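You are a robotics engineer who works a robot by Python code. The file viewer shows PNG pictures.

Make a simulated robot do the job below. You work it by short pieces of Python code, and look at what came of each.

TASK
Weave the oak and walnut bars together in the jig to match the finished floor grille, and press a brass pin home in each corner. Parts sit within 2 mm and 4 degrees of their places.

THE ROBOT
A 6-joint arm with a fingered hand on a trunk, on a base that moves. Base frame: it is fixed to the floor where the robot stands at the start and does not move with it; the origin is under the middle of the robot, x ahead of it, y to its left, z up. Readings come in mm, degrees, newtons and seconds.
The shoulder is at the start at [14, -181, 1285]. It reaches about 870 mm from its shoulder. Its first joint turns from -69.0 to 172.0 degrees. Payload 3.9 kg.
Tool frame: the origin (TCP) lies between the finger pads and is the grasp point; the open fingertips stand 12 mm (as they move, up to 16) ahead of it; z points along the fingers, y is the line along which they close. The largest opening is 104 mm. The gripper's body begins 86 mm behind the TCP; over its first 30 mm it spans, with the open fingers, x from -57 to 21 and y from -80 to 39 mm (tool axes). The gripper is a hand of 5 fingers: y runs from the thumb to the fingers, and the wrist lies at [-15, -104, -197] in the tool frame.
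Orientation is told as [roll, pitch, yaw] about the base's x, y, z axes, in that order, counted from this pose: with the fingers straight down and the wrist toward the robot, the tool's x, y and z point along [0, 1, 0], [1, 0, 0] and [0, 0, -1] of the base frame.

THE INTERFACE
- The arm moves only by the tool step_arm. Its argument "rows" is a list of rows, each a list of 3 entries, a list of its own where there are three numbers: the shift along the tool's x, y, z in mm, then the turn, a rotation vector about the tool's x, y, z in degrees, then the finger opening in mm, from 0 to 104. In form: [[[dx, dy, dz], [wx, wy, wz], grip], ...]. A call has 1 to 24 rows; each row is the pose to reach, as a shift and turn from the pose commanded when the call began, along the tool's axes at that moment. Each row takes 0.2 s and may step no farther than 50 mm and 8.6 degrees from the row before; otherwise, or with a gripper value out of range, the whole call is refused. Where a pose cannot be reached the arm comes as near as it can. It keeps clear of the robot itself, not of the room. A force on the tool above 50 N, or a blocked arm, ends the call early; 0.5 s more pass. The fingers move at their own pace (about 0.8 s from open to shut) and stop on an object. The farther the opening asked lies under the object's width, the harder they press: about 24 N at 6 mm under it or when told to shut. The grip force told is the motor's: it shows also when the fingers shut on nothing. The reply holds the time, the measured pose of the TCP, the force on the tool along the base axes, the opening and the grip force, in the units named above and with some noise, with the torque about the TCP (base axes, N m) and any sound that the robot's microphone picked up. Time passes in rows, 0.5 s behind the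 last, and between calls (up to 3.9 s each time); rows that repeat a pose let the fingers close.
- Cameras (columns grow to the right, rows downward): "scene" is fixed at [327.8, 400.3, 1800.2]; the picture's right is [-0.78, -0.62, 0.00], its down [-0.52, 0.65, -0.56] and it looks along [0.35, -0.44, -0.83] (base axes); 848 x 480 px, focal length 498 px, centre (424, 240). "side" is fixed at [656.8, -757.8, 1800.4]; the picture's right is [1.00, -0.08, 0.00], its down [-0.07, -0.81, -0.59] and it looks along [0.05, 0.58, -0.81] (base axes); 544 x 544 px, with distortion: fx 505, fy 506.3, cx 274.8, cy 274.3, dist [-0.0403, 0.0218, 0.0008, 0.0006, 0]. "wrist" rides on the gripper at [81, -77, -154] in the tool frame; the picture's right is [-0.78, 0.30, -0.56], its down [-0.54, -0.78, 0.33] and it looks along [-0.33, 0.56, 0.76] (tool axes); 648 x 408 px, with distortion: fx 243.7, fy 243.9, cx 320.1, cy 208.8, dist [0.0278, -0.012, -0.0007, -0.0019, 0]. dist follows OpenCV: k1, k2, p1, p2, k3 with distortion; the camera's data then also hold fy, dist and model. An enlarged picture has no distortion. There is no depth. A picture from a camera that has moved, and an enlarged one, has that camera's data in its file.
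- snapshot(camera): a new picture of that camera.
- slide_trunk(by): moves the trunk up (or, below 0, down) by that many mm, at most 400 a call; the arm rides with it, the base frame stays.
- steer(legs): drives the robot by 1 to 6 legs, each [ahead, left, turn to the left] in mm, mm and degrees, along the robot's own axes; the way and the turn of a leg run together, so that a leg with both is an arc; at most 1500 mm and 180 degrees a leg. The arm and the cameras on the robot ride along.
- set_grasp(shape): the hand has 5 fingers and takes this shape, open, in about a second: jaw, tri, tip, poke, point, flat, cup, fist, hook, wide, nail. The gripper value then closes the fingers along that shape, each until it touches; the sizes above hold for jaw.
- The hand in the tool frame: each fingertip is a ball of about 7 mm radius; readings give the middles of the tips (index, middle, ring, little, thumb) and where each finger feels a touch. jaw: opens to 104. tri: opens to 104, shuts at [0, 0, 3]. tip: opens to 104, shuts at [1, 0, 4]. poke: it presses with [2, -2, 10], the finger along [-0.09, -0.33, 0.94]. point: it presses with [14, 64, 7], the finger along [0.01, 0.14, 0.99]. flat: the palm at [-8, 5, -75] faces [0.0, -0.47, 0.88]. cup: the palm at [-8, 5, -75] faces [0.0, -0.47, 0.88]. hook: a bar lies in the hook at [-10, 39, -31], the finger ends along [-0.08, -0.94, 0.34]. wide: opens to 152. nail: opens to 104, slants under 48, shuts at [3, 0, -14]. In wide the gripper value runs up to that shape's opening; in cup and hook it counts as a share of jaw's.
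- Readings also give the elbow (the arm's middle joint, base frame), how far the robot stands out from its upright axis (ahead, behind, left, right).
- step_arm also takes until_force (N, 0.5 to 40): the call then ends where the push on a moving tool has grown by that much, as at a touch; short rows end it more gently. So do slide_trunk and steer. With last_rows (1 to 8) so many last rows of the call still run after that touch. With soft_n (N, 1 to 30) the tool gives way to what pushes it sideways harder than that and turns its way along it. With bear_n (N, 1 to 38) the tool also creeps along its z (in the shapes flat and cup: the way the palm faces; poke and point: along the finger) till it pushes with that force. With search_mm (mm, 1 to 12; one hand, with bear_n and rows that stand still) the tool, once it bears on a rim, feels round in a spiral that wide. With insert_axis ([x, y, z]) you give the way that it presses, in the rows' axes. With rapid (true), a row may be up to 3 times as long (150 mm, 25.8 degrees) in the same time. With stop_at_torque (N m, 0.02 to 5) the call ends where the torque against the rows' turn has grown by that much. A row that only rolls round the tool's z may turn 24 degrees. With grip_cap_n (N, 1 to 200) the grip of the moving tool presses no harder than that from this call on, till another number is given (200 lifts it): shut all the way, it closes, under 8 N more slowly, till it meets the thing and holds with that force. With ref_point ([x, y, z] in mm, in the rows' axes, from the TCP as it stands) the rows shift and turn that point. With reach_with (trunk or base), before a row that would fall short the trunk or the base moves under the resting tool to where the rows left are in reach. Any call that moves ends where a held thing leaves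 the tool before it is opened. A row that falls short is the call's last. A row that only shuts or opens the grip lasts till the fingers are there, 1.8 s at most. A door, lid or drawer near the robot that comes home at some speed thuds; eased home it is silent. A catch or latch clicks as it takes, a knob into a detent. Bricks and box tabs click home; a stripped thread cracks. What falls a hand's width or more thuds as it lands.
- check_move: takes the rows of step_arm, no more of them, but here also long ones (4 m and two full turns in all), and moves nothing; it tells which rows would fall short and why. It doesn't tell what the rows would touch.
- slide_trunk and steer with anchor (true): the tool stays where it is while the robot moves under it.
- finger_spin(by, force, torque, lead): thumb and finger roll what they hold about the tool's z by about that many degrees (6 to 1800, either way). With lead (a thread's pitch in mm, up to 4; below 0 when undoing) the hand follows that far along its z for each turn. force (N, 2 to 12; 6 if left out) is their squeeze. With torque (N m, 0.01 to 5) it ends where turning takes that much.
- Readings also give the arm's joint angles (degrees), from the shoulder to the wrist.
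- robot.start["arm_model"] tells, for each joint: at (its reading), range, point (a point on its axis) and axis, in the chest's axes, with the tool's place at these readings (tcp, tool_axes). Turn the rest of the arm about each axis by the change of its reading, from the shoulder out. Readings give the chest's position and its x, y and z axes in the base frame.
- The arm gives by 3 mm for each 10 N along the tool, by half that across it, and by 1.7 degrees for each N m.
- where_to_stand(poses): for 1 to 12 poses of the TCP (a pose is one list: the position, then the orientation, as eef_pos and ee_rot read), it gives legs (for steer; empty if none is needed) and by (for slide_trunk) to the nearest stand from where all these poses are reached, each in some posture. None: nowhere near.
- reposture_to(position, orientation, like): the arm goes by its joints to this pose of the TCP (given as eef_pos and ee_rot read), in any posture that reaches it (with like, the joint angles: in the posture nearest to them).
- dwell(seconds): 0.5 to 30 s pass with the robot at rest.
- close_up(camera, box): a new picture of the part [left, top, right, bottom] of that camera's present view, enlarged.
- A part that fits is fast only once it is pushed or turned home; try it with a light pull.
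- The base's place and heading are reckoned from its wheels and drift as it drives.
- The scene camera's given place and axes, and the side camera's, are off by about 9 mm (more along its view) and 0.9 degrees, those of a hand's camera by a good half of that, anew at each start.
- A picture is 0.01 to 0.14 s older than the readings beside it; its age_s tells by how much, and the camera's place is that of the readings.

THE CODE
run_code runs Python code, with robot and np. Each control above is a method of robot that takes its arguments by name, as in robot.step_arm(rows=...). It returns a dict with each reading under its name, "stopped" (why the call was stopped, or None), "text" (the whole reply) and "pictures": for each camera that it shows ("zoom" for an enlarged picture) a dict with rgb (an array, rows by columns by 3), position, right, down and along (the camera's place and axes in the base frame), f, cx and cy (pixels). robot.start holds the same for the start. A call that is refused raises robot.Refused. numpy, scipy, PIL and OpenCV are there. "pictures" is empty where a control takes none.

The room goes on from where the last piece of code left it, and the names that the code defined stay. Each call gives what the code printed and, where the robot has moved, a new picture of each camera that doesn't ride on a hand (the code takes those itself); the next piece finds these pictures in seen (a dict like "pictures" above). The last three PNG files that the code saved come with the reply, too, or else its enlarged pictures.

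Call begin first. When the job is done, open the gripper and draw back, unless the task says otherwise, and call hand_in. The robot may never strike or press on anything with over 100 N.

Request:
begin()

```text
The code runs in /workdir/runs/start0.
time_s: 0.0
eef_pos: [455.0, -576.2, 1130.2]
ee_rot: [0.0, 0.0, 0.0]
force: [-0.5, 0.4, -0.4]
moment: [-0.02, 0.01, 0.05]
grip_width: 103.6
finger_force: 0.0
shape: jaw
fingertips: [[5.6, 58.5, 3.5], [-11.1, 58.5, 4.9], [-27.5, 58.8, -0.4], [-42.5, 56.1, -18.9], [-0.3, -59.0, 2.4]]
joint angles: [15.2, 83.3, 0.0, 93.2, 81.9, -67.8, 3.3]
elbow: [50.3, -511.3, 1254.8]
trunk travel left (down, up): [-387.0, 70.0]
robot x, y, heading: [-1.1, -2.5, 0.1]
stands out: [531.0, 284.0, 284.0, 638.0]
chest position: [-24.9, -6.2, 1284.1]
chest axes: [[0.9999, 0.0001, -0.0144], [0.0, 1.0, 0.0045], [0.0144, -0.0045, 0.9999]]
at 0 s; pictures: scene, side
```

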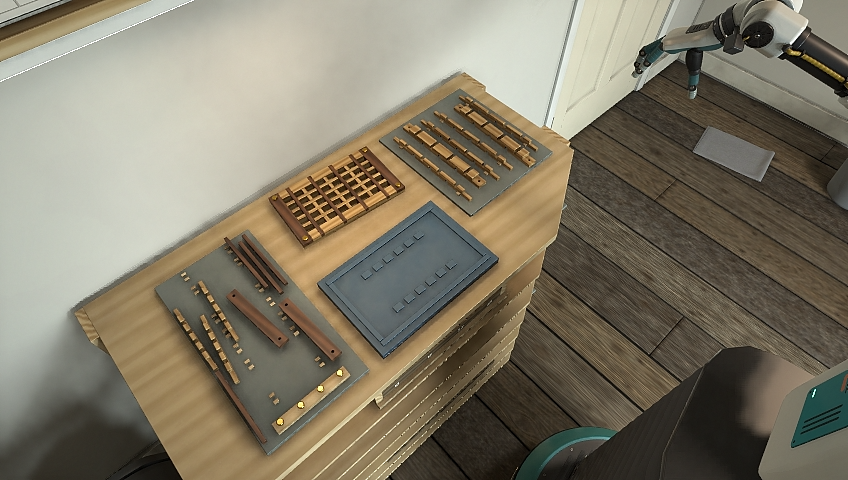

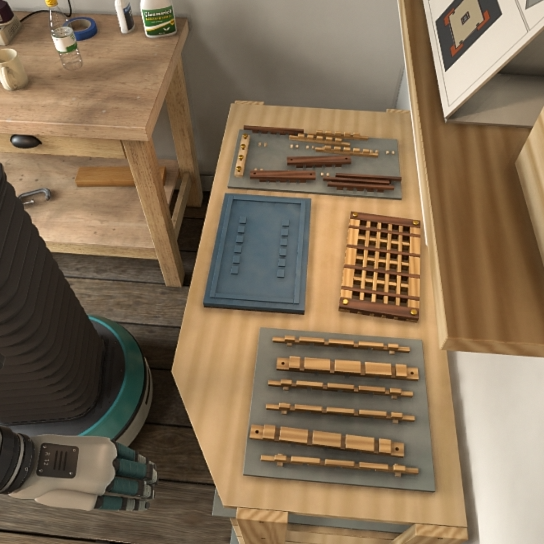

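```python
import numpy as np, cv2
from PIL import Image
print(robot.start.keys())
for k,v in robot.start.items():
    if k!='pictures': print(k, v)
for k,v in robot.start['pictures'].items():
    print(k,{a:b for a,b in v.items() if a!='rgb'})
r=robot.close_up(camera='scene',box=[255,130,425,260])
Image.fromarray(r['pictures']['zoom']['rgb']).save('a.png')
print(r['text'], r['pictures']['zoom']['rgb'].shape)
r=robot.close_up(camera='side',box=[320,200,440,330])
Image.fromarray(r['pictures']['zoom']['rgb']).save('b.png')
r=robot.close_up(camera='scene',box=[140,220,380,460])
Image.fromarray(r['pictures']['zoom']['rgb']).save('c.png')
```

```text
dict_keys(['stopped', 'text', 'time_s', 'eef_pos', 'ee_rot', 'force', 'moment', 'grip_width', 'finger_force', 'shape', 'fingertips', 'joint angles', 'elbow', 'trunk travel left (down, up)', 'robot x, y, heading', 'stands out', 'chest position', 'chest axes', 'pictures', 'arm_model'])
stopped None
text time_s: 0.0
eef_pos: [455.0, -576.2, 1130.2]
ee_rot: [0.0, 0.0, 0.0]
force: [-0.5, 0.4, -0.4]
moment: [-0.02, 0.01, 0.05]
grip_width: 103.6
finger_force: 0.0
shape: jaw
fingertips: [[5.6, 58.5, 3.5], [-11.1, 58.5, 4.9], [-27.5, 58.8, -0.4], [-42.5, 56.1, -18.9], [-0.3, -59.0, 2.4]]
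joint angles: [15.2, 83.3, 0.0, 93.2, 81.9, -67.8, 3.3]
elbow: [50.3, -511.3, 1254.8]
trunk travel left (down, up): [-387.0, 70.0]
robot x, y, heading: [-1.1, -2.5, 0.1]
stands out: [531.0, 284.0, 284.0, 638.0]
chest position: [-24.9, -6.2, 1284.1]
chest axes: [[0.9999, 0.0001, -0.0144], [0.0, 1.0, 0.0045], [0.0144, -0.0045, 0.9999]]
time_s 0.0
eef_pos [455.0, -576.2, 1130.2]
ee_rot [0.0, 0.0, 0.0]
force [-0.5, 0.4, -0.4]
moment [-0.02, 0.01, 0.05]
grip_width 103.6
finger_force 0.0
shape jaw
fingertips [[5.6, 58.5, 3.5], [-11.1, 58.5, 4.9], [-27.5, 58.8, -0.4], [-42.5, 56.1, -18.9], [-0.3, -59.0, 2.4]]
joint angles [15.2, 83.3, 0.0, 93.2, 81.9, -67.8, 3.3]
elbow [50.3, -511.3, 1254.8]
trunk travel left (down, up) [-387.0, 70.0]
robot x, y, heading [-1.1, -2.5, 0.1]
stands out [531.0, 284.0, 284.0, 638.0]
chest position [-24.9, -6.2, 1284.1]
chest axes [[0.9999, 0.0001, -0.0144], [0.0, 1.0, 0.0045], [0.0144, -0.0045, 0.9999]]
arm_model {'at': [15.18, 83.35, 0.0, 93.16, 81.89, -67.8, 3.33], 'range': [[-66.0, 170.0], [-23.0, 147.0], [0.0, 0.0], [2.0, 144.0], [-164.0, 164.0], [-115.0, 115.0], [-172.0, 172.0]], 'point': [[39.5, -105.9, 1.5], [39.5, -175.6, 1.9], [42.5, -274.2, -8.8], [78.4, -504.4, -25.8], [174.2, -528.6, -2.7], [375.2, -578.7, 55.2], [409.0, -579.0, 11.8]], 'axis': [[-0.0001, -1.0, 0.0045], [-0.965, -0.0011, -0.2622], [0.0, 0.0, 0.0], [-0.2605, -0.1116, 0.959], [0.9619, 0.0559, 0.2678], [0.0459, -0.998, 0.0434], [0.6131, -0.0061, -0.79]], 'slides': [False, False, False, False, False, False, False], 'tcp': [482.5, -565.2, -140.6], 'tool_axes': [[-0.0001, 1.0, -0.0078], [0.9999, 0.0002, 0.0142], [0.0142, -0.0078, -0.9999]]}
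scene {'position': array([ 327.8,  400.3, 1800.2]), 'right': array([-0.7823, -0.6229,  0.    ]), 'down': array([-0.5175,  0.65  , -0.5565]), 'along': array([ 0.3467, -0.4354, -0.8308]), 'f': 498.0, 'cx': 424.0, 'cy': 240.0, 'age_s': 0.033}
wrist {'position': array([ 378.6, -494.9, 1284.1]), 'right': array([ 0.2969, -0.7768,  0.5554]), 'down': array([-0.777 , -0.5346, -0.3323]), 'along': array([ 0.5551, -0.3328, -0.7623]), 'f': 243.7, 'cx': 320.1, 'cy': 208.8, 'fy': 243.9, 'dist': array([ 0.0278, -0.012 , -0.0007, -0.0019,  0.    ]), 'model': 'radial', 'age_s': 0.023}
side {'position': array([ 656.8, -757.8, 1800.4]), 'right': array([ 0.9964, -0.0844,  0.    ]), 'down': array([-0.0684, -0.8073, -0.5861]), 'along': array([ 0.0495,  0.584 , -0.8102]), 'f': 505.0, 'cx': 274.8, 'cy': 274.3, 'fy': 506.3, 'dist': array([-0.0403,  0.0218,  0.0008,  0.0006,  0.    ]), 'model': 'radial', 'age_s': 0.05}
3.69 times; it has an f, cx and cy of its own (480, 848, 3)
at 0 s; pictures: a.png, b.png, c.png
```

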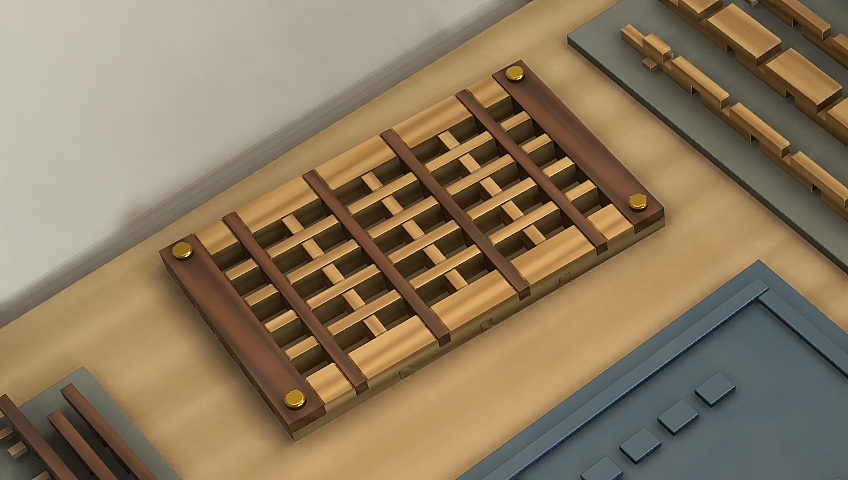

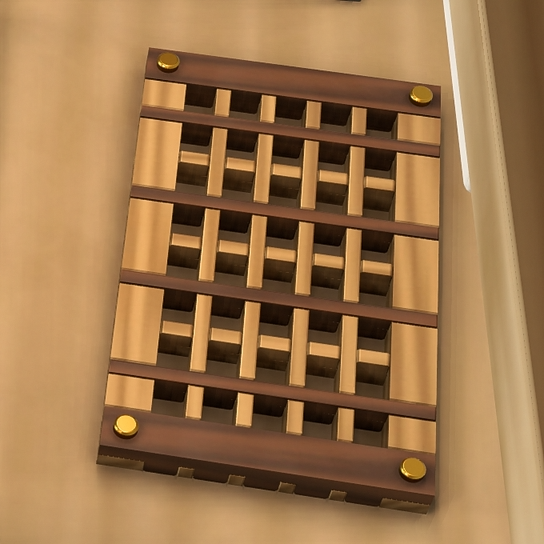

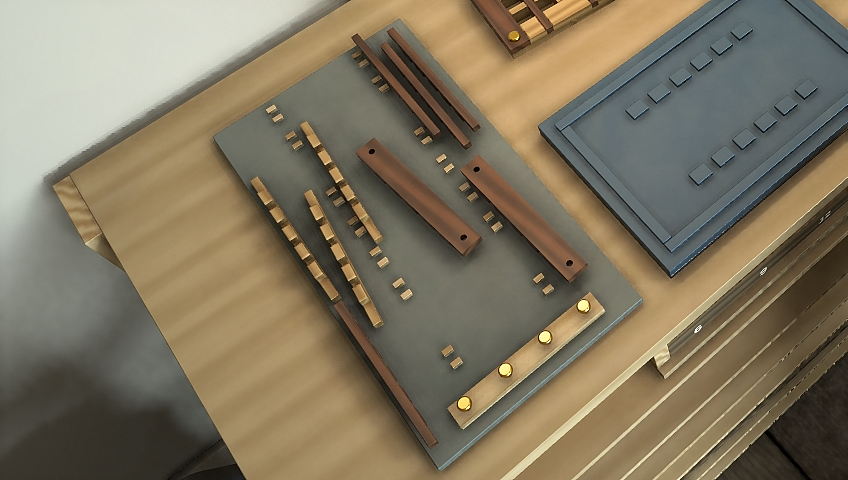

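```python
Z={}
def zoom(cam,box,name=None):
    r=robot.close_up(camera=cam,box=box)
    p=r['pictures']['zoom']
    if name:
        Image.fromarray(p['rgb']).save(name+'.png'); Z[name]=p
    return p
zoom('scene',[310,195,510,365],'jig_sc')
zoom('side',[190,185,325,320],'jig_si')
zoom('side',[235,315,445,505],'trayR_si')
```

```text
at 0 s; pictures: jig_sc.png, jig_si.png, trayR_si.png
```

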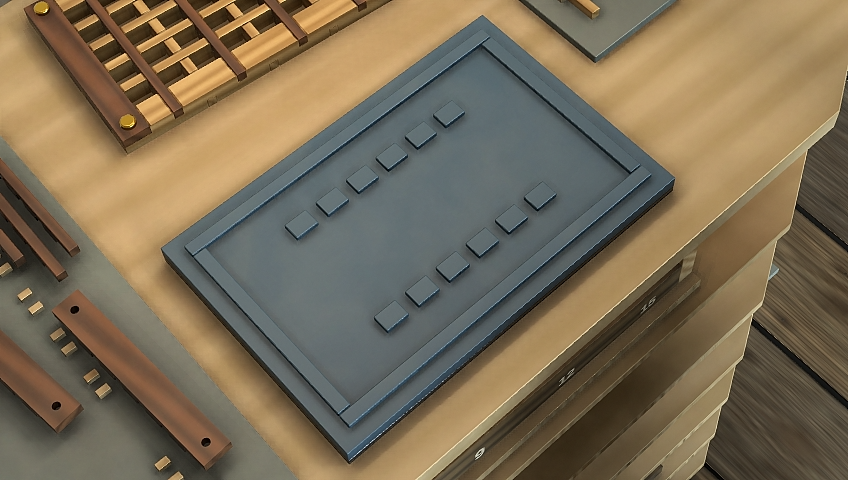

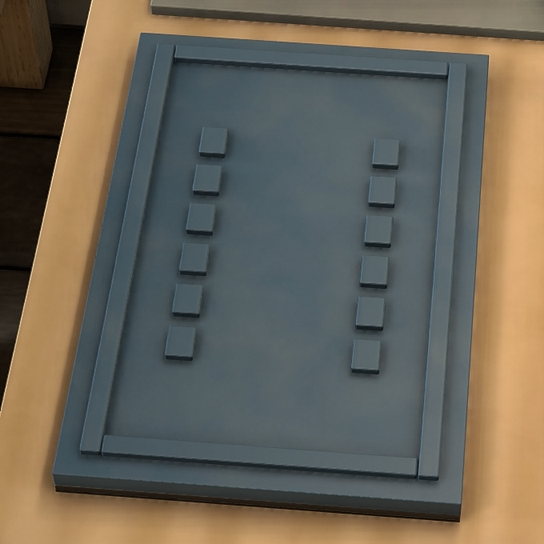

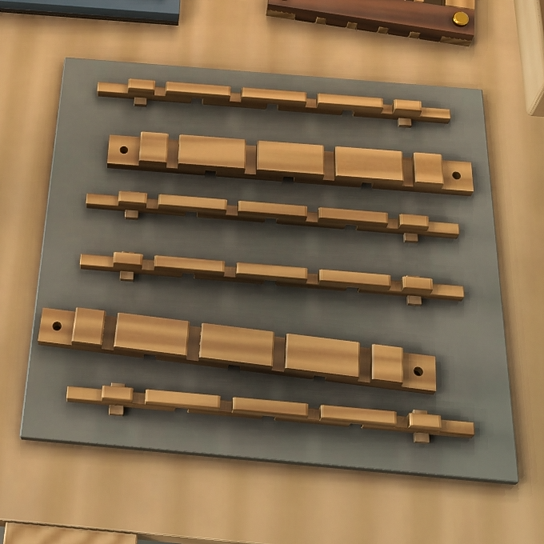

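```python
zoom('scene',[375,85,560,220],'trayR_sc')
zoom('side',[222,110,322,210],'trayL_si1')
zoom('side',[305,110,405,210],'trayL_si2')
```

```text
at 0 s; pictures: trayR_sc.png, trayL_si1.png, trayL_si2.png
```

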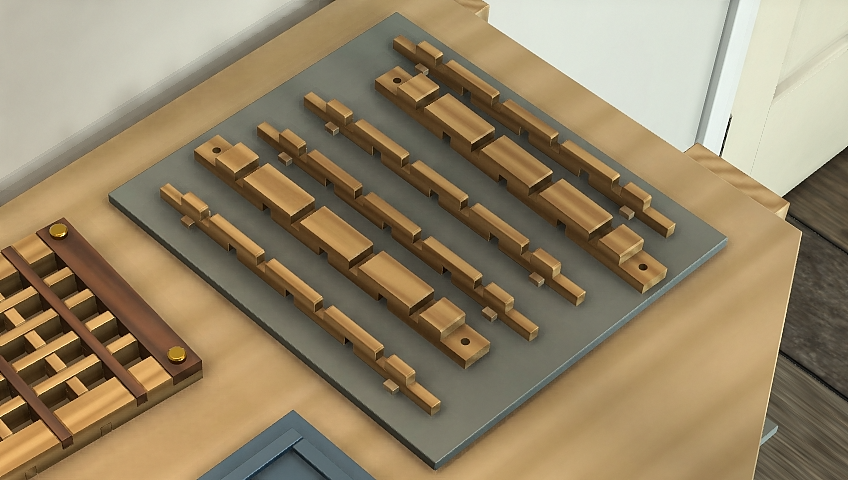

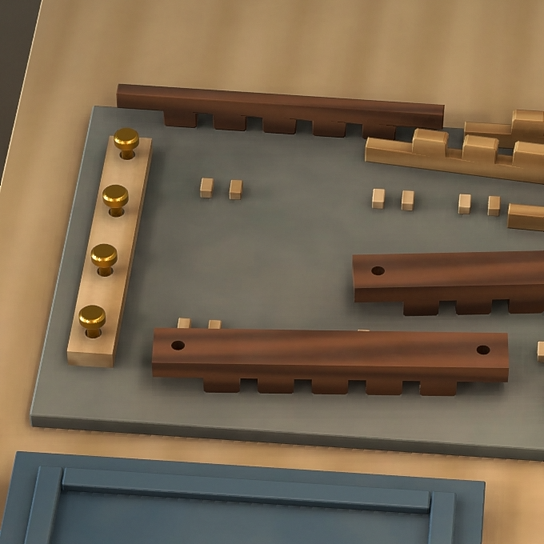

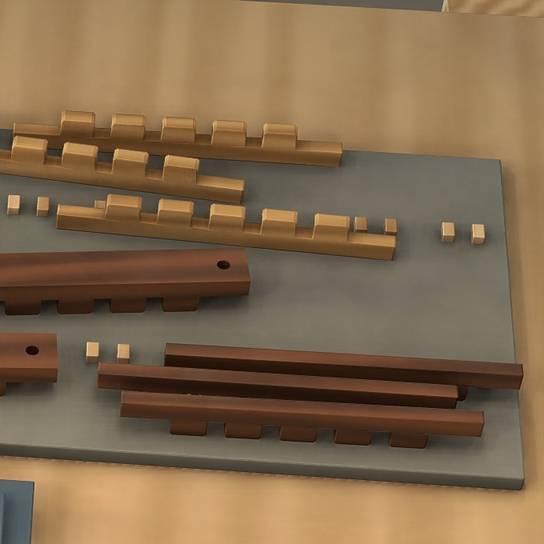

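```python
def ray(p,u,v):
    f=p['f']; fy=p.get('fy',f)
    x=(u-p['cx'])/f; y=(v-p['cy'])/fy
    if 'dist' in p and p['dist'] is not None and np.any(p['dist']):
        K=np.array([[f,0,p['cx']],[0,fy,p['cy']],[0,0,1.]])
        q=cv2.undistortPoints(np.array([[[u,v]]],float),K,np.array(p['dist'],float))
        x,y=q[0,0]
    d=np.array(p['along'])+x*np.array(p['right'])+y*np.array(p['down'])
    return np.array(p['position'],float), d/np.linalg.norm(d)
def tri(rays):
    A=np.zeros((3,3));b=np.zeros(3)
    for o,d in rays:
        M=np.eye(3)-np.outer(d,d);A+=M;b+=M@o
    X=np.linalg.solve(A,b)
    res=[np.linalg.norm((np.eye(3)-np.outer(d,d))@(X-o)) for o,d in rays]
    return X,res
def onz(p,u,v,z):
    o,d=ray(p,u,v); return o+d*(z-o[2])/d[2]
def proj(p,X):
    X=np.atleast_2d(X)-np.array(p['position'])
    c=np.stack([X@p['right'],X@p['down'],X@p['along']],1)
    x=c[:,0]/c[:,2];y=c[:,1]/c[:,2]
    if 'dist' in p and p['dist'] is not None:
        k1,k2,p1,p2,k3=p['dist'];r2=x*x+y*y;ra=1+k1*r2+k2*r2*r2+k3*r2**3
        x,y=x*ra+2*p1*x*y+p2*(r2+2*x*x), y*ra+p1*(r2+2*y*y)+2*p2*x*y
    return np.stack([p['f']*x+p['cx'],p.get('fy',p['f'])*y+p['cy']],1)
np.set_printoptions(precision=2,suppress=True,linewidth=150)
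for k,v in Z.items(): print(k,{a:b for a,b in v.items() if a!='rgb'})
# jig corners
for a,b in [((162,249),(489,56)),((484,15),(463,503)),((675,177),(54,473)),((350,453),(141,33))]:
    print(tri([ray(Z['jig_sc'],*a),ray(Z['jig_si'],*b)]))
for a,b in [((216,150),(456,175)),((465,341),(123,150)),((397,80),(418,371)),((642,267),(57,326))]:
    print(tri([ray(Z['trayR_sc'],*a),ray(Z['trayR_si'],*b)]))
```

```text
jig_sc {'position': array([ 327.8,  400.3, 1800.2]), 'right': array([-0.78, -0.62,  0.  ]), 'down': array([-0.52,  0.65, -0.56]), 'along': array([ 0.35, -0.44, -0.83]), 'f': 1406.1, 'cx': 463.5, 'cy': 127.1, 'age_s': 0.033}
jig_si {'position': array([ 656.8, -757.8, 1800.4]), 'right': array([ 1.  , -0.08,  0.  ]), 'down': array([-0.07, -0.81, -0.59]), 'along': array([ 0.05,  0.58, -0.81]), 'f': 2030.7, 'cx': 341.7, 'cy': 359.7, 'age_s': 0.05}
trayR_si {'position': array([ 656.8, -757.8, 1800.4]), 'right': array([ 1.  , -0.08,  0.  ]), 'down': array([-0.07, -0.81, -0.59]), 'along': array([ 0.05,  0.58, -0.81]), 'f': 1296.6, 'cx': 102.9, 'cy': -78.3, 'age_s': 0.05}
trayR_sc {'position': array([ 327.8,  400.3, 1800.2]), 'right': array([-0.78, -0.62,  0.  ]), 'down': array([-0.52,  0.65, -0.56]), 'along': array([ 0.35, -0.44, -0.83]), 'f': 1770.6, 'cx': 269.3, 'cy': 551.1, 'age_s': 0.033}
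trayL_si1 {'position': array([ 656.8, -757.8, 1800.4]), 'right': array([ 1.  , -0.08,  0.  ]), 'down': array([-0.07, -0.81, -0.59]), 'along': array([ 0.05,  0.58, -0.81]), 'f': 2732.6, 'cx': 287.3, 'cy': 891.4, 'age_s': 0.05}
trayL_si2 {'position': array([ 656.8, -757.8, 1800.4]), 'right': array([ 1.  , -0.08,  0.  ]), 'down': array([-0.07, -0.81, -0.59]), 'along': array([ 0.05,  0.58, -0.81]), 'f': 2725.9, 'cx': -163.1, 'cy': 890.5, 'age_s': 0.05}
(array([825.7 , 140.77, 870.34]), [np.float64(1.0694305646163598), np.float64(1.0694305646162363)])
(array([ 771.87, -186.89,  869.93]), [np.float64(1.2781995903571264), np.float64(1.278199590357164)])
(array([ 554.5 , -151.4 ,  873.98]), [np.float64(2.7772231633408255), np.float64(2.7772231633409725)])
(array([607.38, 174.6 , 875.95]), [np.float64(0.41148841970067573), np.float64(0.4114884197004916)])
(array([ 971.3 , -348.2 ,  864.48]), [np.float64(3.244767085354225), np.float64(3.244767085354434)])
(array([ 714.73, -307.47,  869.92]), [np.float64(4.232567243892774), np.float64(4.232567243892908)])
(array([ 908.76, -494.25,  865.14]), [np.float64(4.676553711510032), np.float64(4.676553711509644)])
(array([ 655.12, -442.11,  870.17]), [np.float64(5.204225531130436), np.float64(5.2042255311305325)])
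at 0 s; pictures: none, as the robot has not moved
```

```python
zoom('scene',[200,225,350,310],'L1')
zoom('scene',[150,275,300,360],'L2')
zoom('scene',[200,345,370,460],'L3')
```

```text
at 0 s; pictures: L1.png, L2.png, L3.png
```

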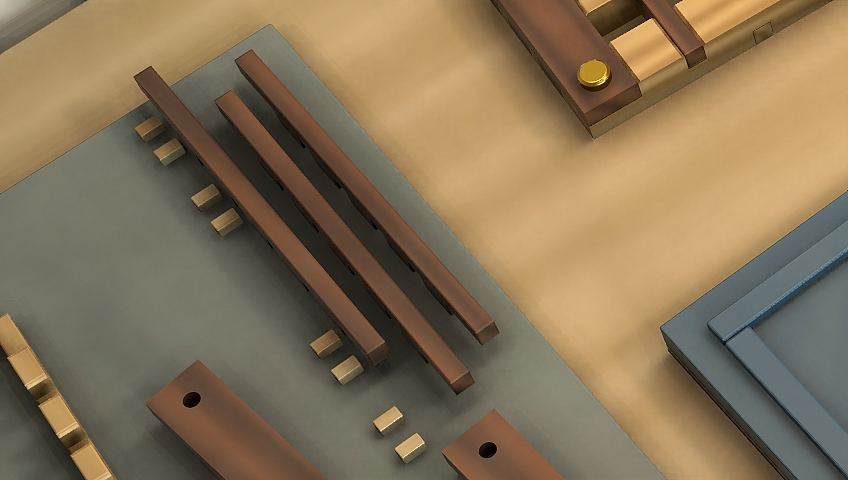

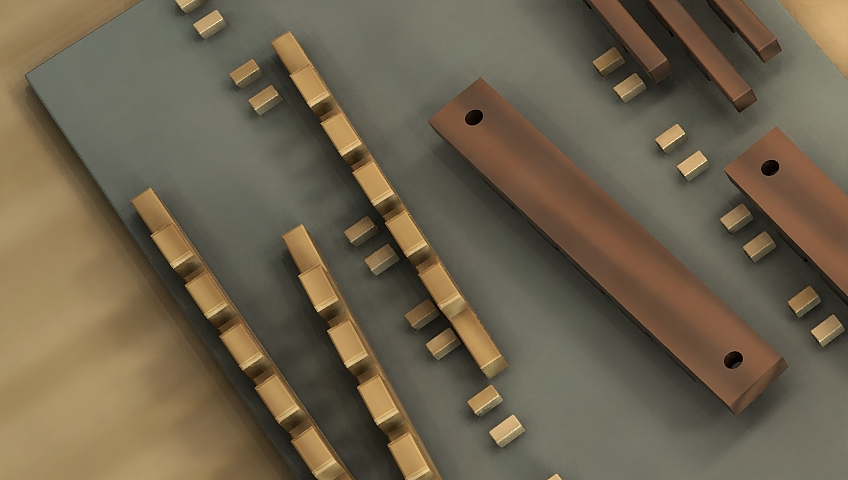

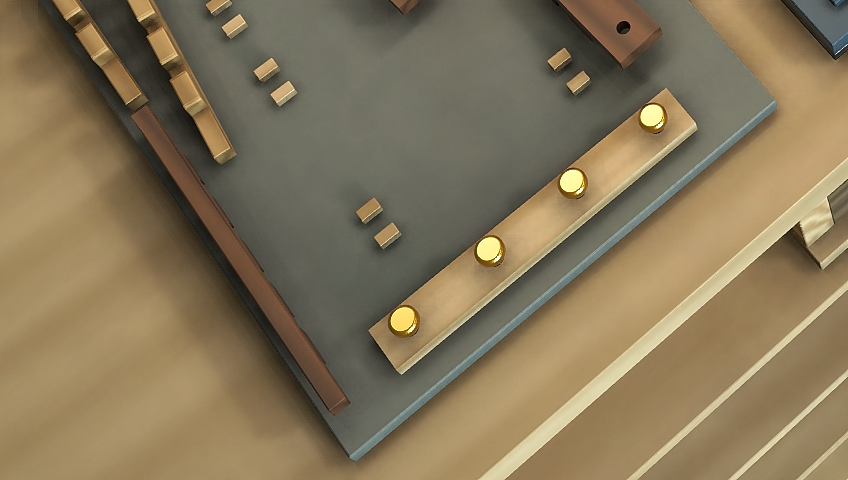

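```python
def ortho(p,z,x0,x1,y0,y1,s=1.0,grid=50):
    # image up = +x, image right = -y
    xs=np.arange(x1,x0,-1/s); ys=np.arange(y1,y0,-1/s)
    YY,XX=np.meshgrid(ys,xs)
    P=np.stack([XX.ravel(),YY.ravel(),np.full(XX.size,z)],1)
    uv=proj(p,P).astype(np.float32)
    im=cv2.remap(p['rgb'],uv[:,0].reshape(XX.shape),uv[:,1].reshape(XX.shape),cv2.INTER_LINEAR)
    if grid:
        for x in np.arange(np.ceil(x0/grid)*grid,x1,grid):
            r=int((x1-x)*s); cv2.line(im,(0,r),(8,r),(255,255,0),1); cv2.putText(im,str(int(x)),(10,r+4),0,0.4,(255,255,0),1)
        for y in np.arange(np.ceil(y0/grid)*grid,y1,grid):
            c=int((y1-y)*s); cv2.line(im,(c,0),(c,8),(255,255,0),1); cv2.putText(im,str(int(y)),(c-12,20),0,0.4,(255,255,0),1)
    return im
def save(im,name): Image.fromarray(im).save(name+'.png')
S=robot.start['pictures']
save(ortho(S['scene'],868,350,1150,-650,650,1.0),'o1')
save(ortho(S['side'],868,350,1150,-650,650,1.0),'o2')
for a,b,c,d in [('L2',(474,117),'trayL_si2',(223,265)),('L2',(733,359),'trayL_si1',(377,271)),('L2',(770,167),'trayL_si1',(483,350)),('L3',(623,27),'trayL_si1',(178,345)),
   ('L3',(403,319),'trayL_si1',(126,136)),('L3',(652,116),'trayL_si1',(92,314)),('L3',(353,454),'trayL_si1',(92,107)),('L3',(776,102),'trayL_si1',(30,414))]:
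    print(tri([ray(Z[a],*b),ray(Z[c],*d)]))
```

```text
(array([935.72, 272.01, 879.97]), [np.float64(2.1685721347155376), np.float64(2.1685721347156584)])
(array([788.18, 277.41, 882.8 ]), [np.float64(1.1353153711605724), np.float64(1.1353153711602701)])
(array([833.72, 218.49, 881.37]), [np.float64(1.1055264038466646), np.float64(1.1055264038464618)])
(array([687.21, 231.96, 884.13]), [np.float64(0.4652134320476896), np.float64(0.4652134320477556)])
(array([668.81, 384.45, 887.9 ]), [np.float64(1.6338730606662757), np.float64(1.6338730606666725)])
(array([646.66, 254.4 , 886.75]), [np.float64(0.5144935480075645), np.float64(0.5144935480072466)])
(array([651.99, 434.63, 867.86]), [np.float64(1.9707460932831546), np.float64(1.9707460932832166)])
(array([613.78, 210.52, 865.21]), [np.float64(0.2728628159756681), np.float64(0.2728628159756219)])
at 0 s; pictures: o1.png, o2.png
```

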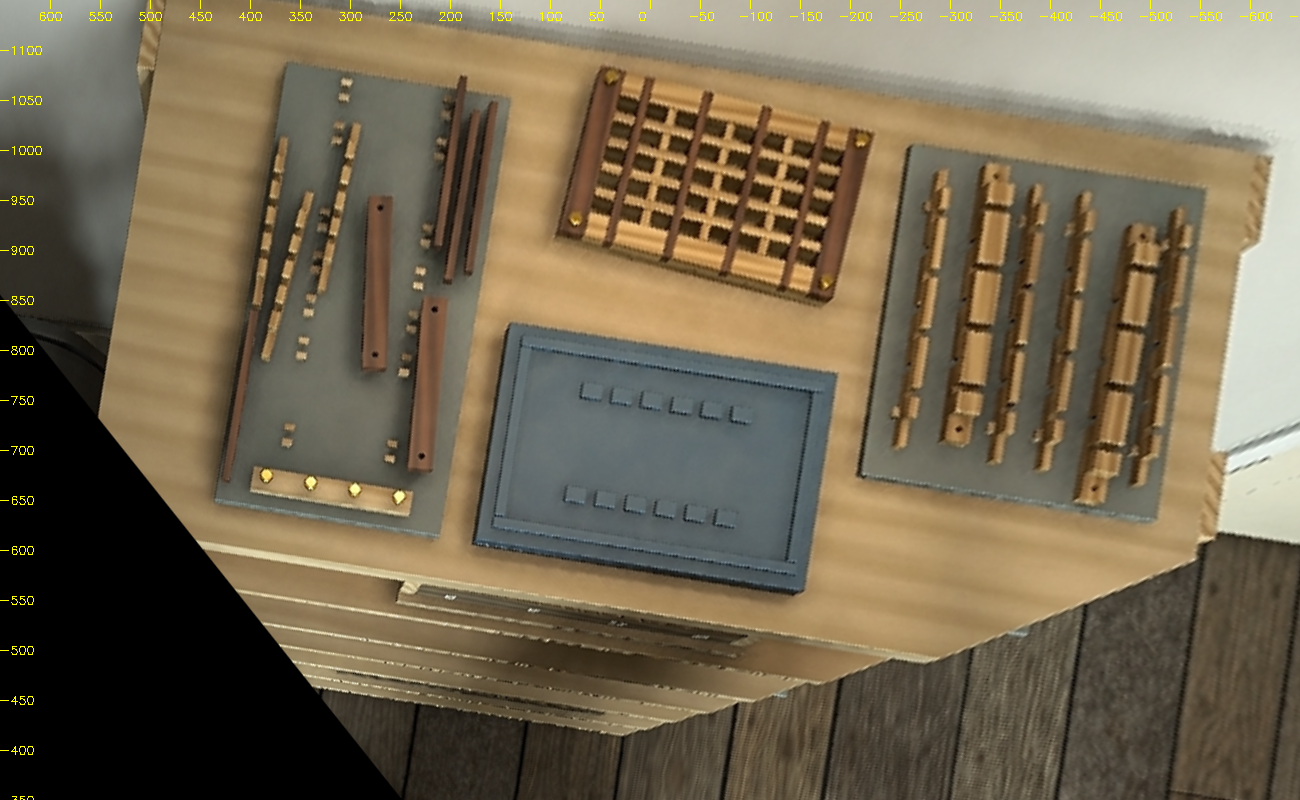

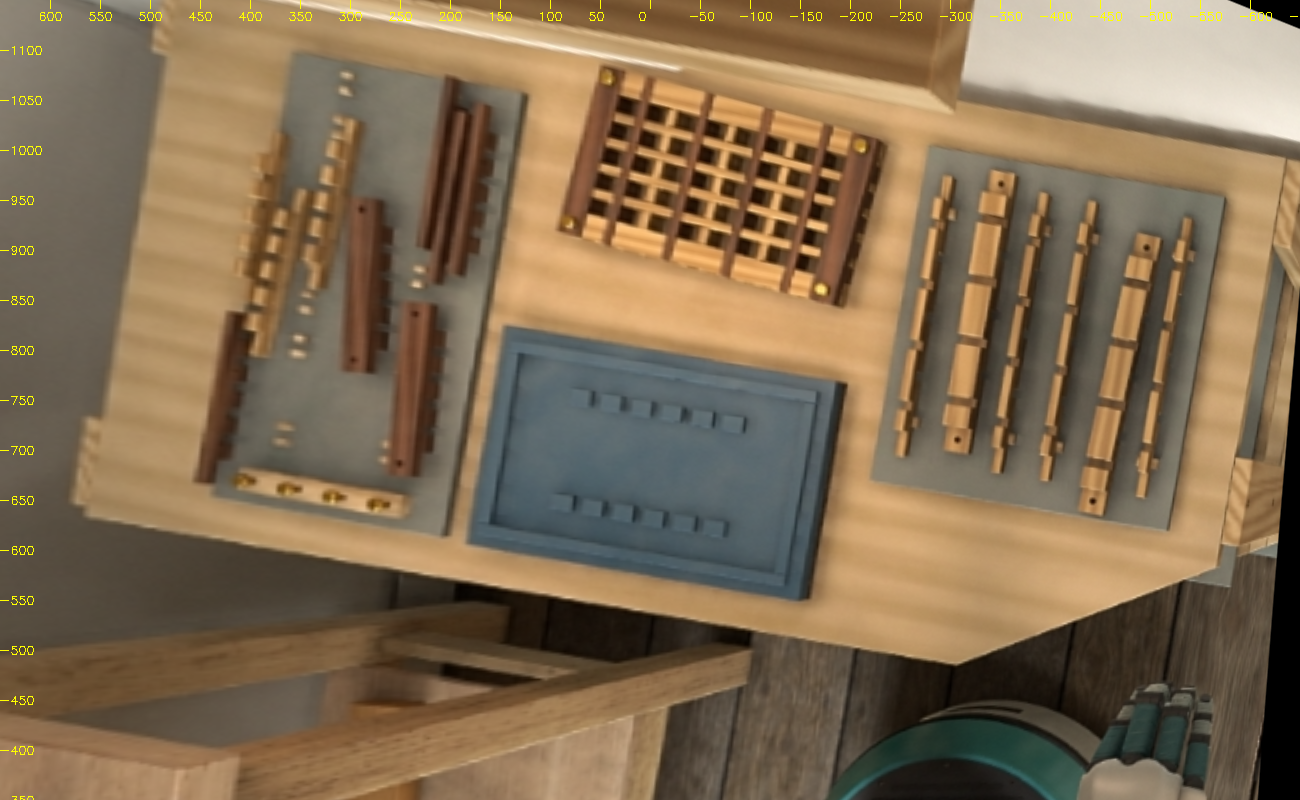

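```python
zoom('scene',[0,0,280,160],'shelf_sc')
zoom('side',[0,0,300,300],'left_si')
p=robot.snapshot(camera='wrist')['pictures']['wrist']; save(p['rgb'],'w')
```

```text
at 0 s; pictures: shelf_sc.png, left_si.png, w.png
```

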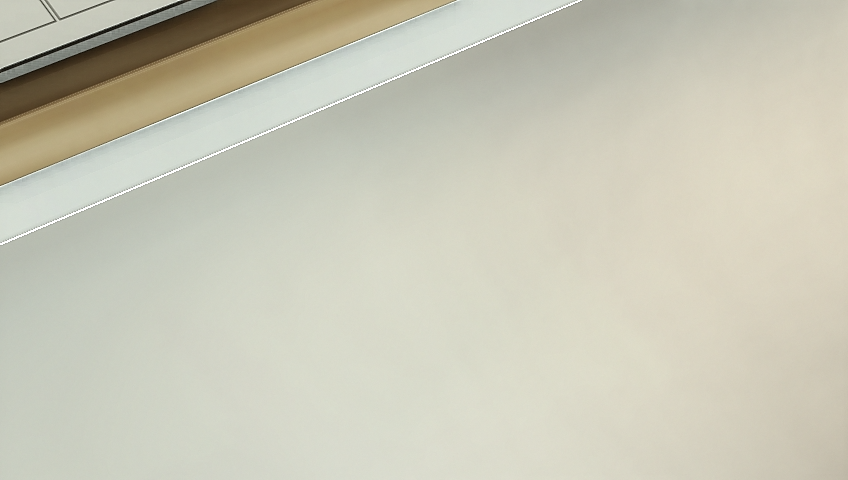

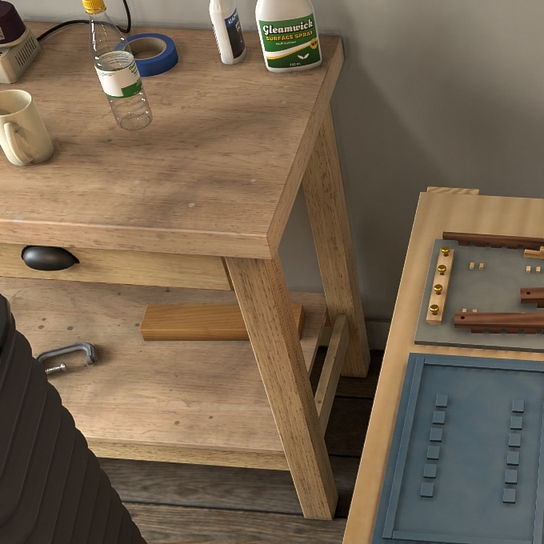

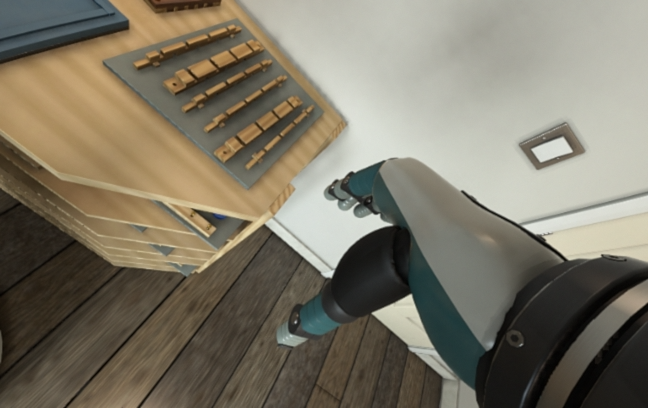

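```python
def plane(p,a,b):
    o,d1=ray(p,*a);_,d2=ray(p,*b);n=np.cross(d1,d2);return o,n/np.linalg.norm(n)
def raypl(r,pl):
    o,d=r;q,n=pl;return o+d*((q-o)@n)/(d@n)
pl=plane(Z['shelf_sc'],(0,124),(310,0))
print('top edge',raypl(ray(S['side'],407,0),pl),raypl(ray(S['side'],447,338),pl))
pl=plane(Z['shelf_sc'],(0,184),(455,0))
print('bot edge',raypl(ray(S['side'],398,0),pl),raypl(ray(S['side'],440,348),pl))
pl=plane(Z['shelf_sc'],(0,243),(580,0))
print('light',raypl(ray(S['side'],425,240),pl))
print('table leg foot',onz(Z['left_si'],303,519,0),onz(Z['left_si'],333,519,0),onz(Z['left_si'],367,377,0))
for z in (800,850,900): print(onz(Z['left_si'],268,235,z),onz(Z['left_si'],0,218,z),onz(Z['left_si'],341,38,z))
print('bench',onz(S['side'],172,372,860),onz(S['side'],231,104,860),onz(S['side'],222,505,860),onz(S['side'],466,524,860),onz(S['side'],411,112,860))
zoom('side',[410,0,544,134],'card')
zoom('scene',[360,300,660,480],'base_sc')
```

```text
top edge [ 875.65 -131.25 1495.82] [ 782.57 -608.61 1509.31]
bot edge [ 877.77  -89.94 1476.15] [ 787.28 -601.85 1481.7 ]
light [ 811.82 -487.08 1460.62]
table leg foot [288.03 515.23  -0.  ] [360.62 509.08   0.  ] [442.41 975.01   0.  ]
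[365.69 558.41 800.  ] [-110.2   645.97  800.  ] [ 480.24 1221.99  800.  ]
[380.24 492.63 850.  ] [-71.87 575.81 850.  ] [ 489.07 1123.04  850.  ]
[394.79 426.84 900.  ] [-33.53 505.65 900.  ] [ 497.89 1024.09  900.  ]
bench [ 486.54 -304.67  860.  ] [634.8  570.55 860.  ] [ 581.02 -563.9   860.  ] [ 995.23 -630.46  860.  ] [1174.74  486.63  860.  ]
at 0 s; pictures: card.png, base_sc.png
```

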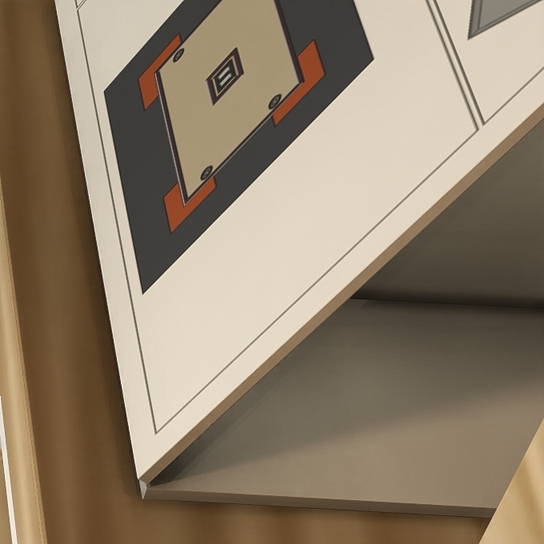

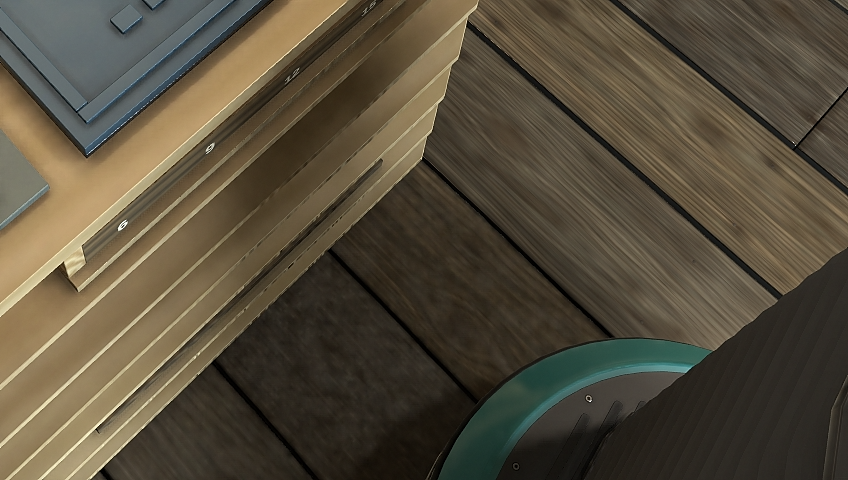

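```python
import time
from scipy.spatial.transform import Rotation as Rot
from scipy.optimize import least_squares
R0=np.array([[0,1,0],[1,0,0],[0,0,-1.]]).T
def rpy2R(r): return Rot.from_euler('xyz',r,degrees=True).as_matrix()@R0
def R2rpy(R): return Rot.from_matrix(R@R0.T).as_euler('xyz',degrees=True)
AM=robot.start['arm_model']
def fk(q):
    R=np.eye(3);t=np.zeros(3);pts=[]
    for i in range(7):
        p=np.array(AM['point'][i]);a=np.array(AM['axis'][i])
        pts.append(R@p+t)
        if i==2: continue
        Ri=Rot.from_rotvec(a/np.linalg.norm(a)*np.radians(q[i]-AM['at'][i])).as_matrix()
        t=t+R@(p-Ri@p);R=R@Ri
    return R@np.array(AM['tcp'])+t, R@np.array(AM['tool_axes']).T, np.array(pts)
print(robot.where_to_stand(poses=[[970,190,878,0,0,81],[930,390,878,0,0,81],[690,-5,885,0,0,81],[690,-5,960,0,0,81]])['text'])
print(robot.where_to_stand(poses=[[835,-270,878,0,0,81],[795,-512,878,0,0,81],[690,-5,885,0,0,-9],[690,-5,960,0,0,-9]])['text'])
print(robot.where_to_stand(poses=[[835,-270,878,0,0,-99],[795,-512,878,0,0,-99],[690,-5,885,0,0,-9],[690,-5,960,0,0,-9]])['text'])
```

```text
legs: None
by: None
legs: None
by: None
legs: [[225.0, -75.0, 0.0], [0.0, 0.0, 30.0]]
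by: 0.0
at 0 s; pictures: scene, side
```

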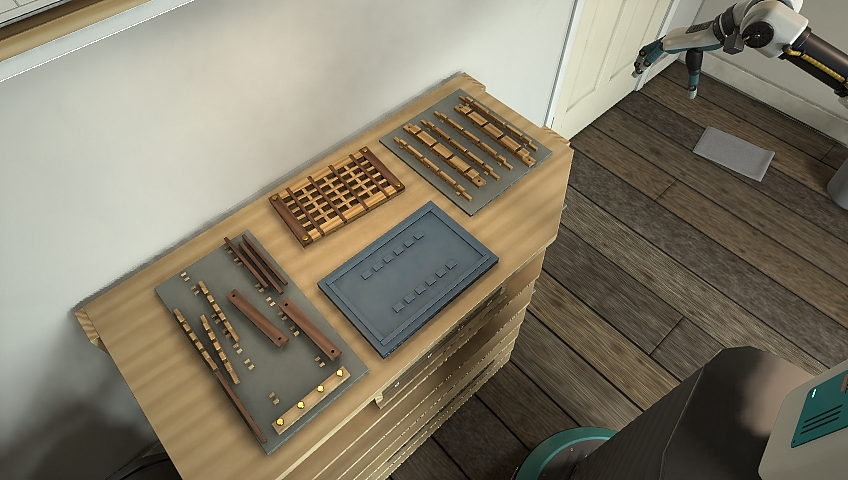

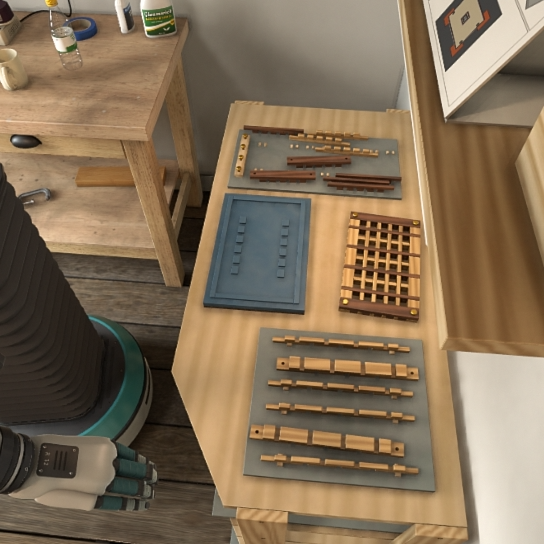

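```python
def brief(r):
    print({k:r[k] for k in ['stopped','eef_pos','ee_rot','force','moment','grip_width','finger_force','joint angles'] if k in r})
TR=[(0,robot.start['chest position'],robot.start['chest axes'])]
for i in range(3):
    r=robot.slide_trunk(by=-90,anchor=True)
    print(r['text'])
    TR.append((-90*(i+1),r['chest position'],r['chest axes']))
    p,R,pts=fk(r['joint angles']);C=np.array(r['chest axes']).T
    print('fk',C@p+r['chest position'],R2rpy(C@R))
```

```text
time_s: 2.1
eef_pos: [455.0, -575.7, 1130.5]
ee_rot: [0.0, 0.0, 0.0]
force: [0.1, 0.3, -0.6]
moment: [0.03, -0.02, 0.0]
grip_width: 103.9
finger_force: 0.1
shape: jaw
fingertips: [[5.6, 58.5, 3.5], [-11.1, 58.5, 4.9], [-27.5, 58.8, -0.4], [-42.5, 56.1, -18.9], [-0.3, -59.0, 2.4]]
joint angles: [45.4, 72.4, 0.0, 90.5, 72.3, -94.6, 0.4]
elbow: [120.9, -496.0, 1137.2]
trunk travel left (down, up): [-297.0, 160.0]
robot x, y, heading: [-1.1, -2.5, 0.1]
stands out: [531.0, 284.0, 284.0, 638.0]
chest position: [-10.9, -4.8, 1193.7]
chest axes: [[0.9976, 0.0003, -0.0687], [0.0, 1.0, 0.0044], [0.0687, -0.0044, 0.9976]]
fk [ 455.01 -568.87 1134.91] [-0.15 -0.04 -0.01]
time_s: 3.8
eef_pos: [454.1, -574.6, 1131.8]
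ee_rot: [0.0, 0.0, 0.0]
force: [0.3, 0.0, -0.4]
moment: [0.0, 0.01, 0.03]
grip_width: 103.9
finger_force: 0.0
shape: jaw
fingertips: [[5.6, 58.5, 3.5], [-11.1, 58.5, 4.9], [-27.5, 58.8, -0.4], [-42.5, 56.1, -18.9], [-0.3, -59.0, 2.4]]
joint angles: [70.7, 62.7, 0.0, 85.4, 60.7, -113.8, -4.6]
elbow: [194.5, -474.1, 1081.1]
out of reach, approached as far as the arm can: row 1
trunk travel left (down, up): [-230.0, 227.0]
robot x, y, heading: [-1.1, -2.5, 0.1]
stands out: [530.0, 284.0, 284.0, 638.0]
chest position: [6.6, -4.9, 1125.3]
chest axes: [[0.9908, 0.0006, -0.135], [0.0, 1.0, 0.0042], [0.135, -0.0042, 0.9908]]
fk [ 453.74 -569.26 1134.35] [-0.15  0.02  0.05]
time_s: 4.8
eef_pos: [453.6, -576.8, 1130.5]
ee_rot: [0.0, 0.0, 0.0]
force: [-0.1, 0.4, 0.1]
moment: [0.0, 0.02, -0.01]
grip_width: 103.9
finger_force: 0.1
shape: jaw
fingertips: [[5.6, 58.5, 3.5], [-11.1, 58.5, 4.9], [-27.5, 58.8, -0.4], [-42.5, 56.1, -18.9], [-0.3, -59.0, 2.4]]
joint angles: [73.9, 61.5, 0.0, 84.6, 59.0, -115.8, -5.4]
elbow: [203.4, -472.0, 1073.8]
out of reach, approached as far as the arm can: row 1
trunk travel left (down, up): [-222.0, 235.0]
robot x, y, heading: [-1.1, -2.5, 0.1]
stands out: [531.0, 284.0, 284.0, 638.0]
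chest position: [10.7, -3.9, 1116.9]
chest axes: [[0.9893, 0.0006, -0.1456], [0.0, 1.0, 0.0043], [0.1456, -0.0042, 0.9893]]
fk [ 455.49 -567.99 1134.24] [-0.13 -0.07  0.07]
at 5 s; pictures: scene, side
```

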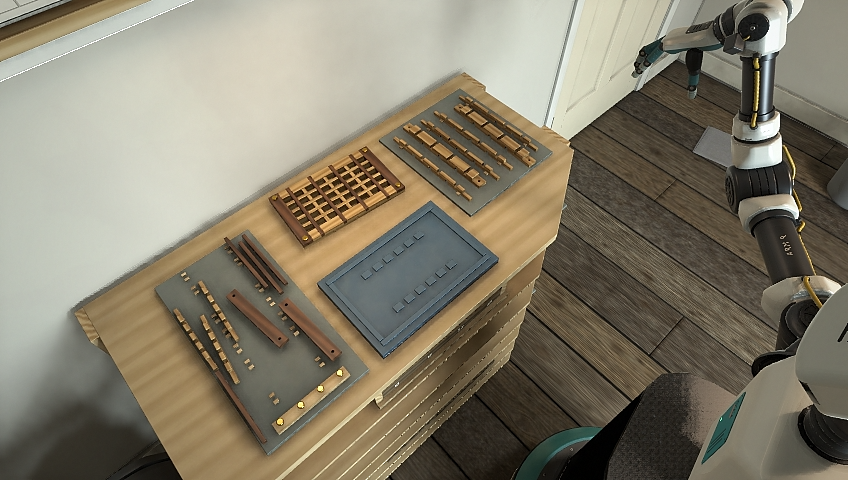

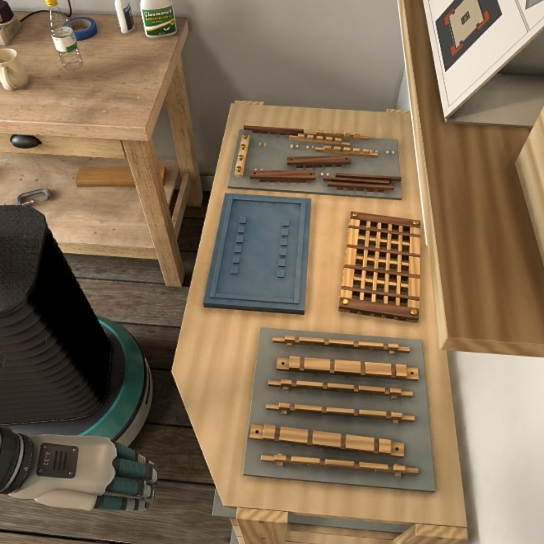

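```python
r=robot.slide_trunk(by=100,anchor=True); brief(r); print(r['chest position'],r['chest axes'])
RNG=np.array(AM['range']);IDX=[0,1,3,4,5,6]
APT=np.array(AM['point']);AAX=np.array(AM['axis']);AAX[IDX]/=np.linalg.norm(AAX[IDX],axis=1)[:,None]
AAT=np.array(AM['at']);ATCP=np.array(AM['tcp']);ATA=np.array(AM['tool_axes']).T
def rod(a,t):
    K=np.array([[0,-a[2],a[1]],[a[2],0,-a[0]],[-a[1],a[0],0]]);return np.eye(3)+np.sin(t)*K+(1-np.cos(t))*K@K
def fkj(q):
    R=np.eye(3);t=np.zeros(3);P=[];A=[]
    for i in IDX:
        P.append(R@APT[i]+t);A.append(R@AAX[i])
        Ri=rod(AAX[i],np.radians(q[i]-AAT[i]));t=t+R@(APT[i]-Ri@APT[i]);R=R@Ri
    p=R@ATCP+t;P=np.array(P);A=np.array(A)
    J=np.vstack([np.cross(A,p-P).T,A.T*200])
    return p,R@ATA,P,J
def logR(R):
    c=np.clip((np.trace(R)-1)/2,-1,1);t=np.arccos(c);v=np.array([R[2,1]-R[1,2],R[0,2]-R[2,0],R[1,0]-R[0,1]])
    n=np.linalg.norm(v)
    return v/n*t if n>1e-9 else np.zeros(3)
def ik(pc,Rc,q0,n=40):
    q=np.array(q0,float)
    for it in range(n):
        p,R,P,J=fkj(q);e=np.r_[pc-p,200*logR(Rc@R.T)]
        if np.linalg.norm(e)<0.3:break
        dq=np.degrees(np.linalg.solve(J.T@J+np.eye(6)*(20+np.linalg.norm(e)*3),J.T@e));m=np.abs(dq).max()
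        if m>25:dq*=25/m
        q[IDX]=np.clip(q[IDX]+dq,RNG[IDX,0],RNG[IDX,1])
    return q,np.linalg.norm(e),P,np.linalg.svd(J,compute_uv=False)[-1]
def chest(bx,by,hd,h):
    x=np.interp(h,[-260,-165,-157,-90,0,70],[45,11.8,7.7,-9.8,-23.8,-26]);pit=np.interp(h,[-260,-165,-90,0,70],[0.27,0.146,0.0687,0.0144,0.0])
    Rz=rod([0,0,1],np.radians(hd));return np.array([bx,by,0])+Rz@np.array([x,-3,1284+h]),Rz@rod([0,1,0],pit)
def reach(stand,pose,q0s=None):
    c,C=chest(*stand);R=rpy2R(pose[3:]);best=None
    for q0 in (q0s or [[40,50,0,60,60,-60,0],[60,20,0,50,0,-60,0]]):
        q,e,P,s=ik(C.T@(np.array(pose[:3])-c),C.T@R,q0)
        if best is None or e<best[1]:best=(q,e,(C@P.T).T+c,s)
        if e<0.5:break
    return best
def base_clear(bx,by):
    d1=((486.5+(by+304.7)*0.169)-bx)/np.hypot(1,0.169)
    d2=((500+(380-bx)*0.18)-by)/np.hypot(1,.18)
    return d1-284,d2-284
posesA=[[930,378,877,0,0,80],[875,360,877,0,0,80],[945,308,877,0,0,80],[985,202,877,0,0,81],[755,412,877,0,0,81],[712,100,885,0,0,81],[670,-135,885,0,0,81],[690,-5,950,0,0,81]]
t0=time.time()
for hd in (0,20,40,60,75):
  for h in (0,-80,-160,-220):
    st=(245,200,hd,h)
    print(st,[int(reach(st,p)[1]) for p in posesA])
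print(base_clear(245,200),time.time()-t0)
```

```text
{'stopped': None, 'eef_pos': [455.3, -575.5, 1128.5], 'ee_rot': [0.1, 0.1, 0.0], 'force': [-0.6, 0.2, 0.1], 'moment': [-0.04, 0.02, -0.03], 'grip_width': 103.9, 'finger_force': 0.1, 'joint angles': [35.3, 76.4, 0.0, 91.7, 76.2, -85.9, 1.6]}
[-16.6, -5.4, 1218.6] [[0.9988, 0.0002, -0.0489], [0.0, 1.0, 0.0044], [0.0489, -0.0044, 0.9988]]
(245, 200, 0, 0) [99, 54, 86, 97, 209, 0, 0, 0]
(245, 200, 0, -80) [74, 47, 59, 69, 271, 28, 0, 7]
(245, 200, 0, -160) [61, 76, 29, 46, 330, 86, 0, 18]
(245, 200, 0, -220) [62, 103, 8, 28, 391, 109, 0, 20]
(245, 200, 20, 0) [39, 0, 33, 48, 0, 0, 30, 8]
(245, 200, 20, -80) [6, 0, 0, 24, 15, 0, 79, 41]
(245, 200, 20, -160) [0, 0, 0, 0, 51, 0, 123, 66]
(245, 200, 20, -220) [0, 0, 0, 0, 81, 2, 148, 63]
(245, 200, 40, 0) [0, 0, 0, 0, 0, 37, 131, 126]
(245, 200, 40, -80) [0, 0, 0, 0, 0, 98, 204, 174]
(245, 200, 40, -160) [0, 0, 0, 0, 0, 121, 258, 189]
(245, 200, 40, -220) [0, 0, 0, 0, 50, 130, 291, 189]
(245, 200, 60, 0) [0, 0, 0, 0, 0, 166, 222, 236]
(245, 200, 60, -80) [0, 0, 0, 0, 0, 174, 196, 245]
(245, 200, 60, -160) [0, 44, 38, 45, 28, 237, 294, 308]
(245, 200, 60, -220) [13, 65, 55, 72, 42, 244, 425, 242]
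(245, 200, 75, 0) [0, 31, 45, 84, 67, 262, 319, 595]
(245, 200, 75, -80) [46, 84, 62, 131, 142, 561, 305, 582]
(245, 200, 75, -160) [83, 143, 85, 208, 117, 476, 179, 586]
(245, 200, 75, -220) [127, 146, 108, 184, 131, 375, 648, 389]
(np.float64(38.22515875037993), np.float64(35.17065196466933)) 1.4237525463104248
at 7 s; pictures: scene, side
```

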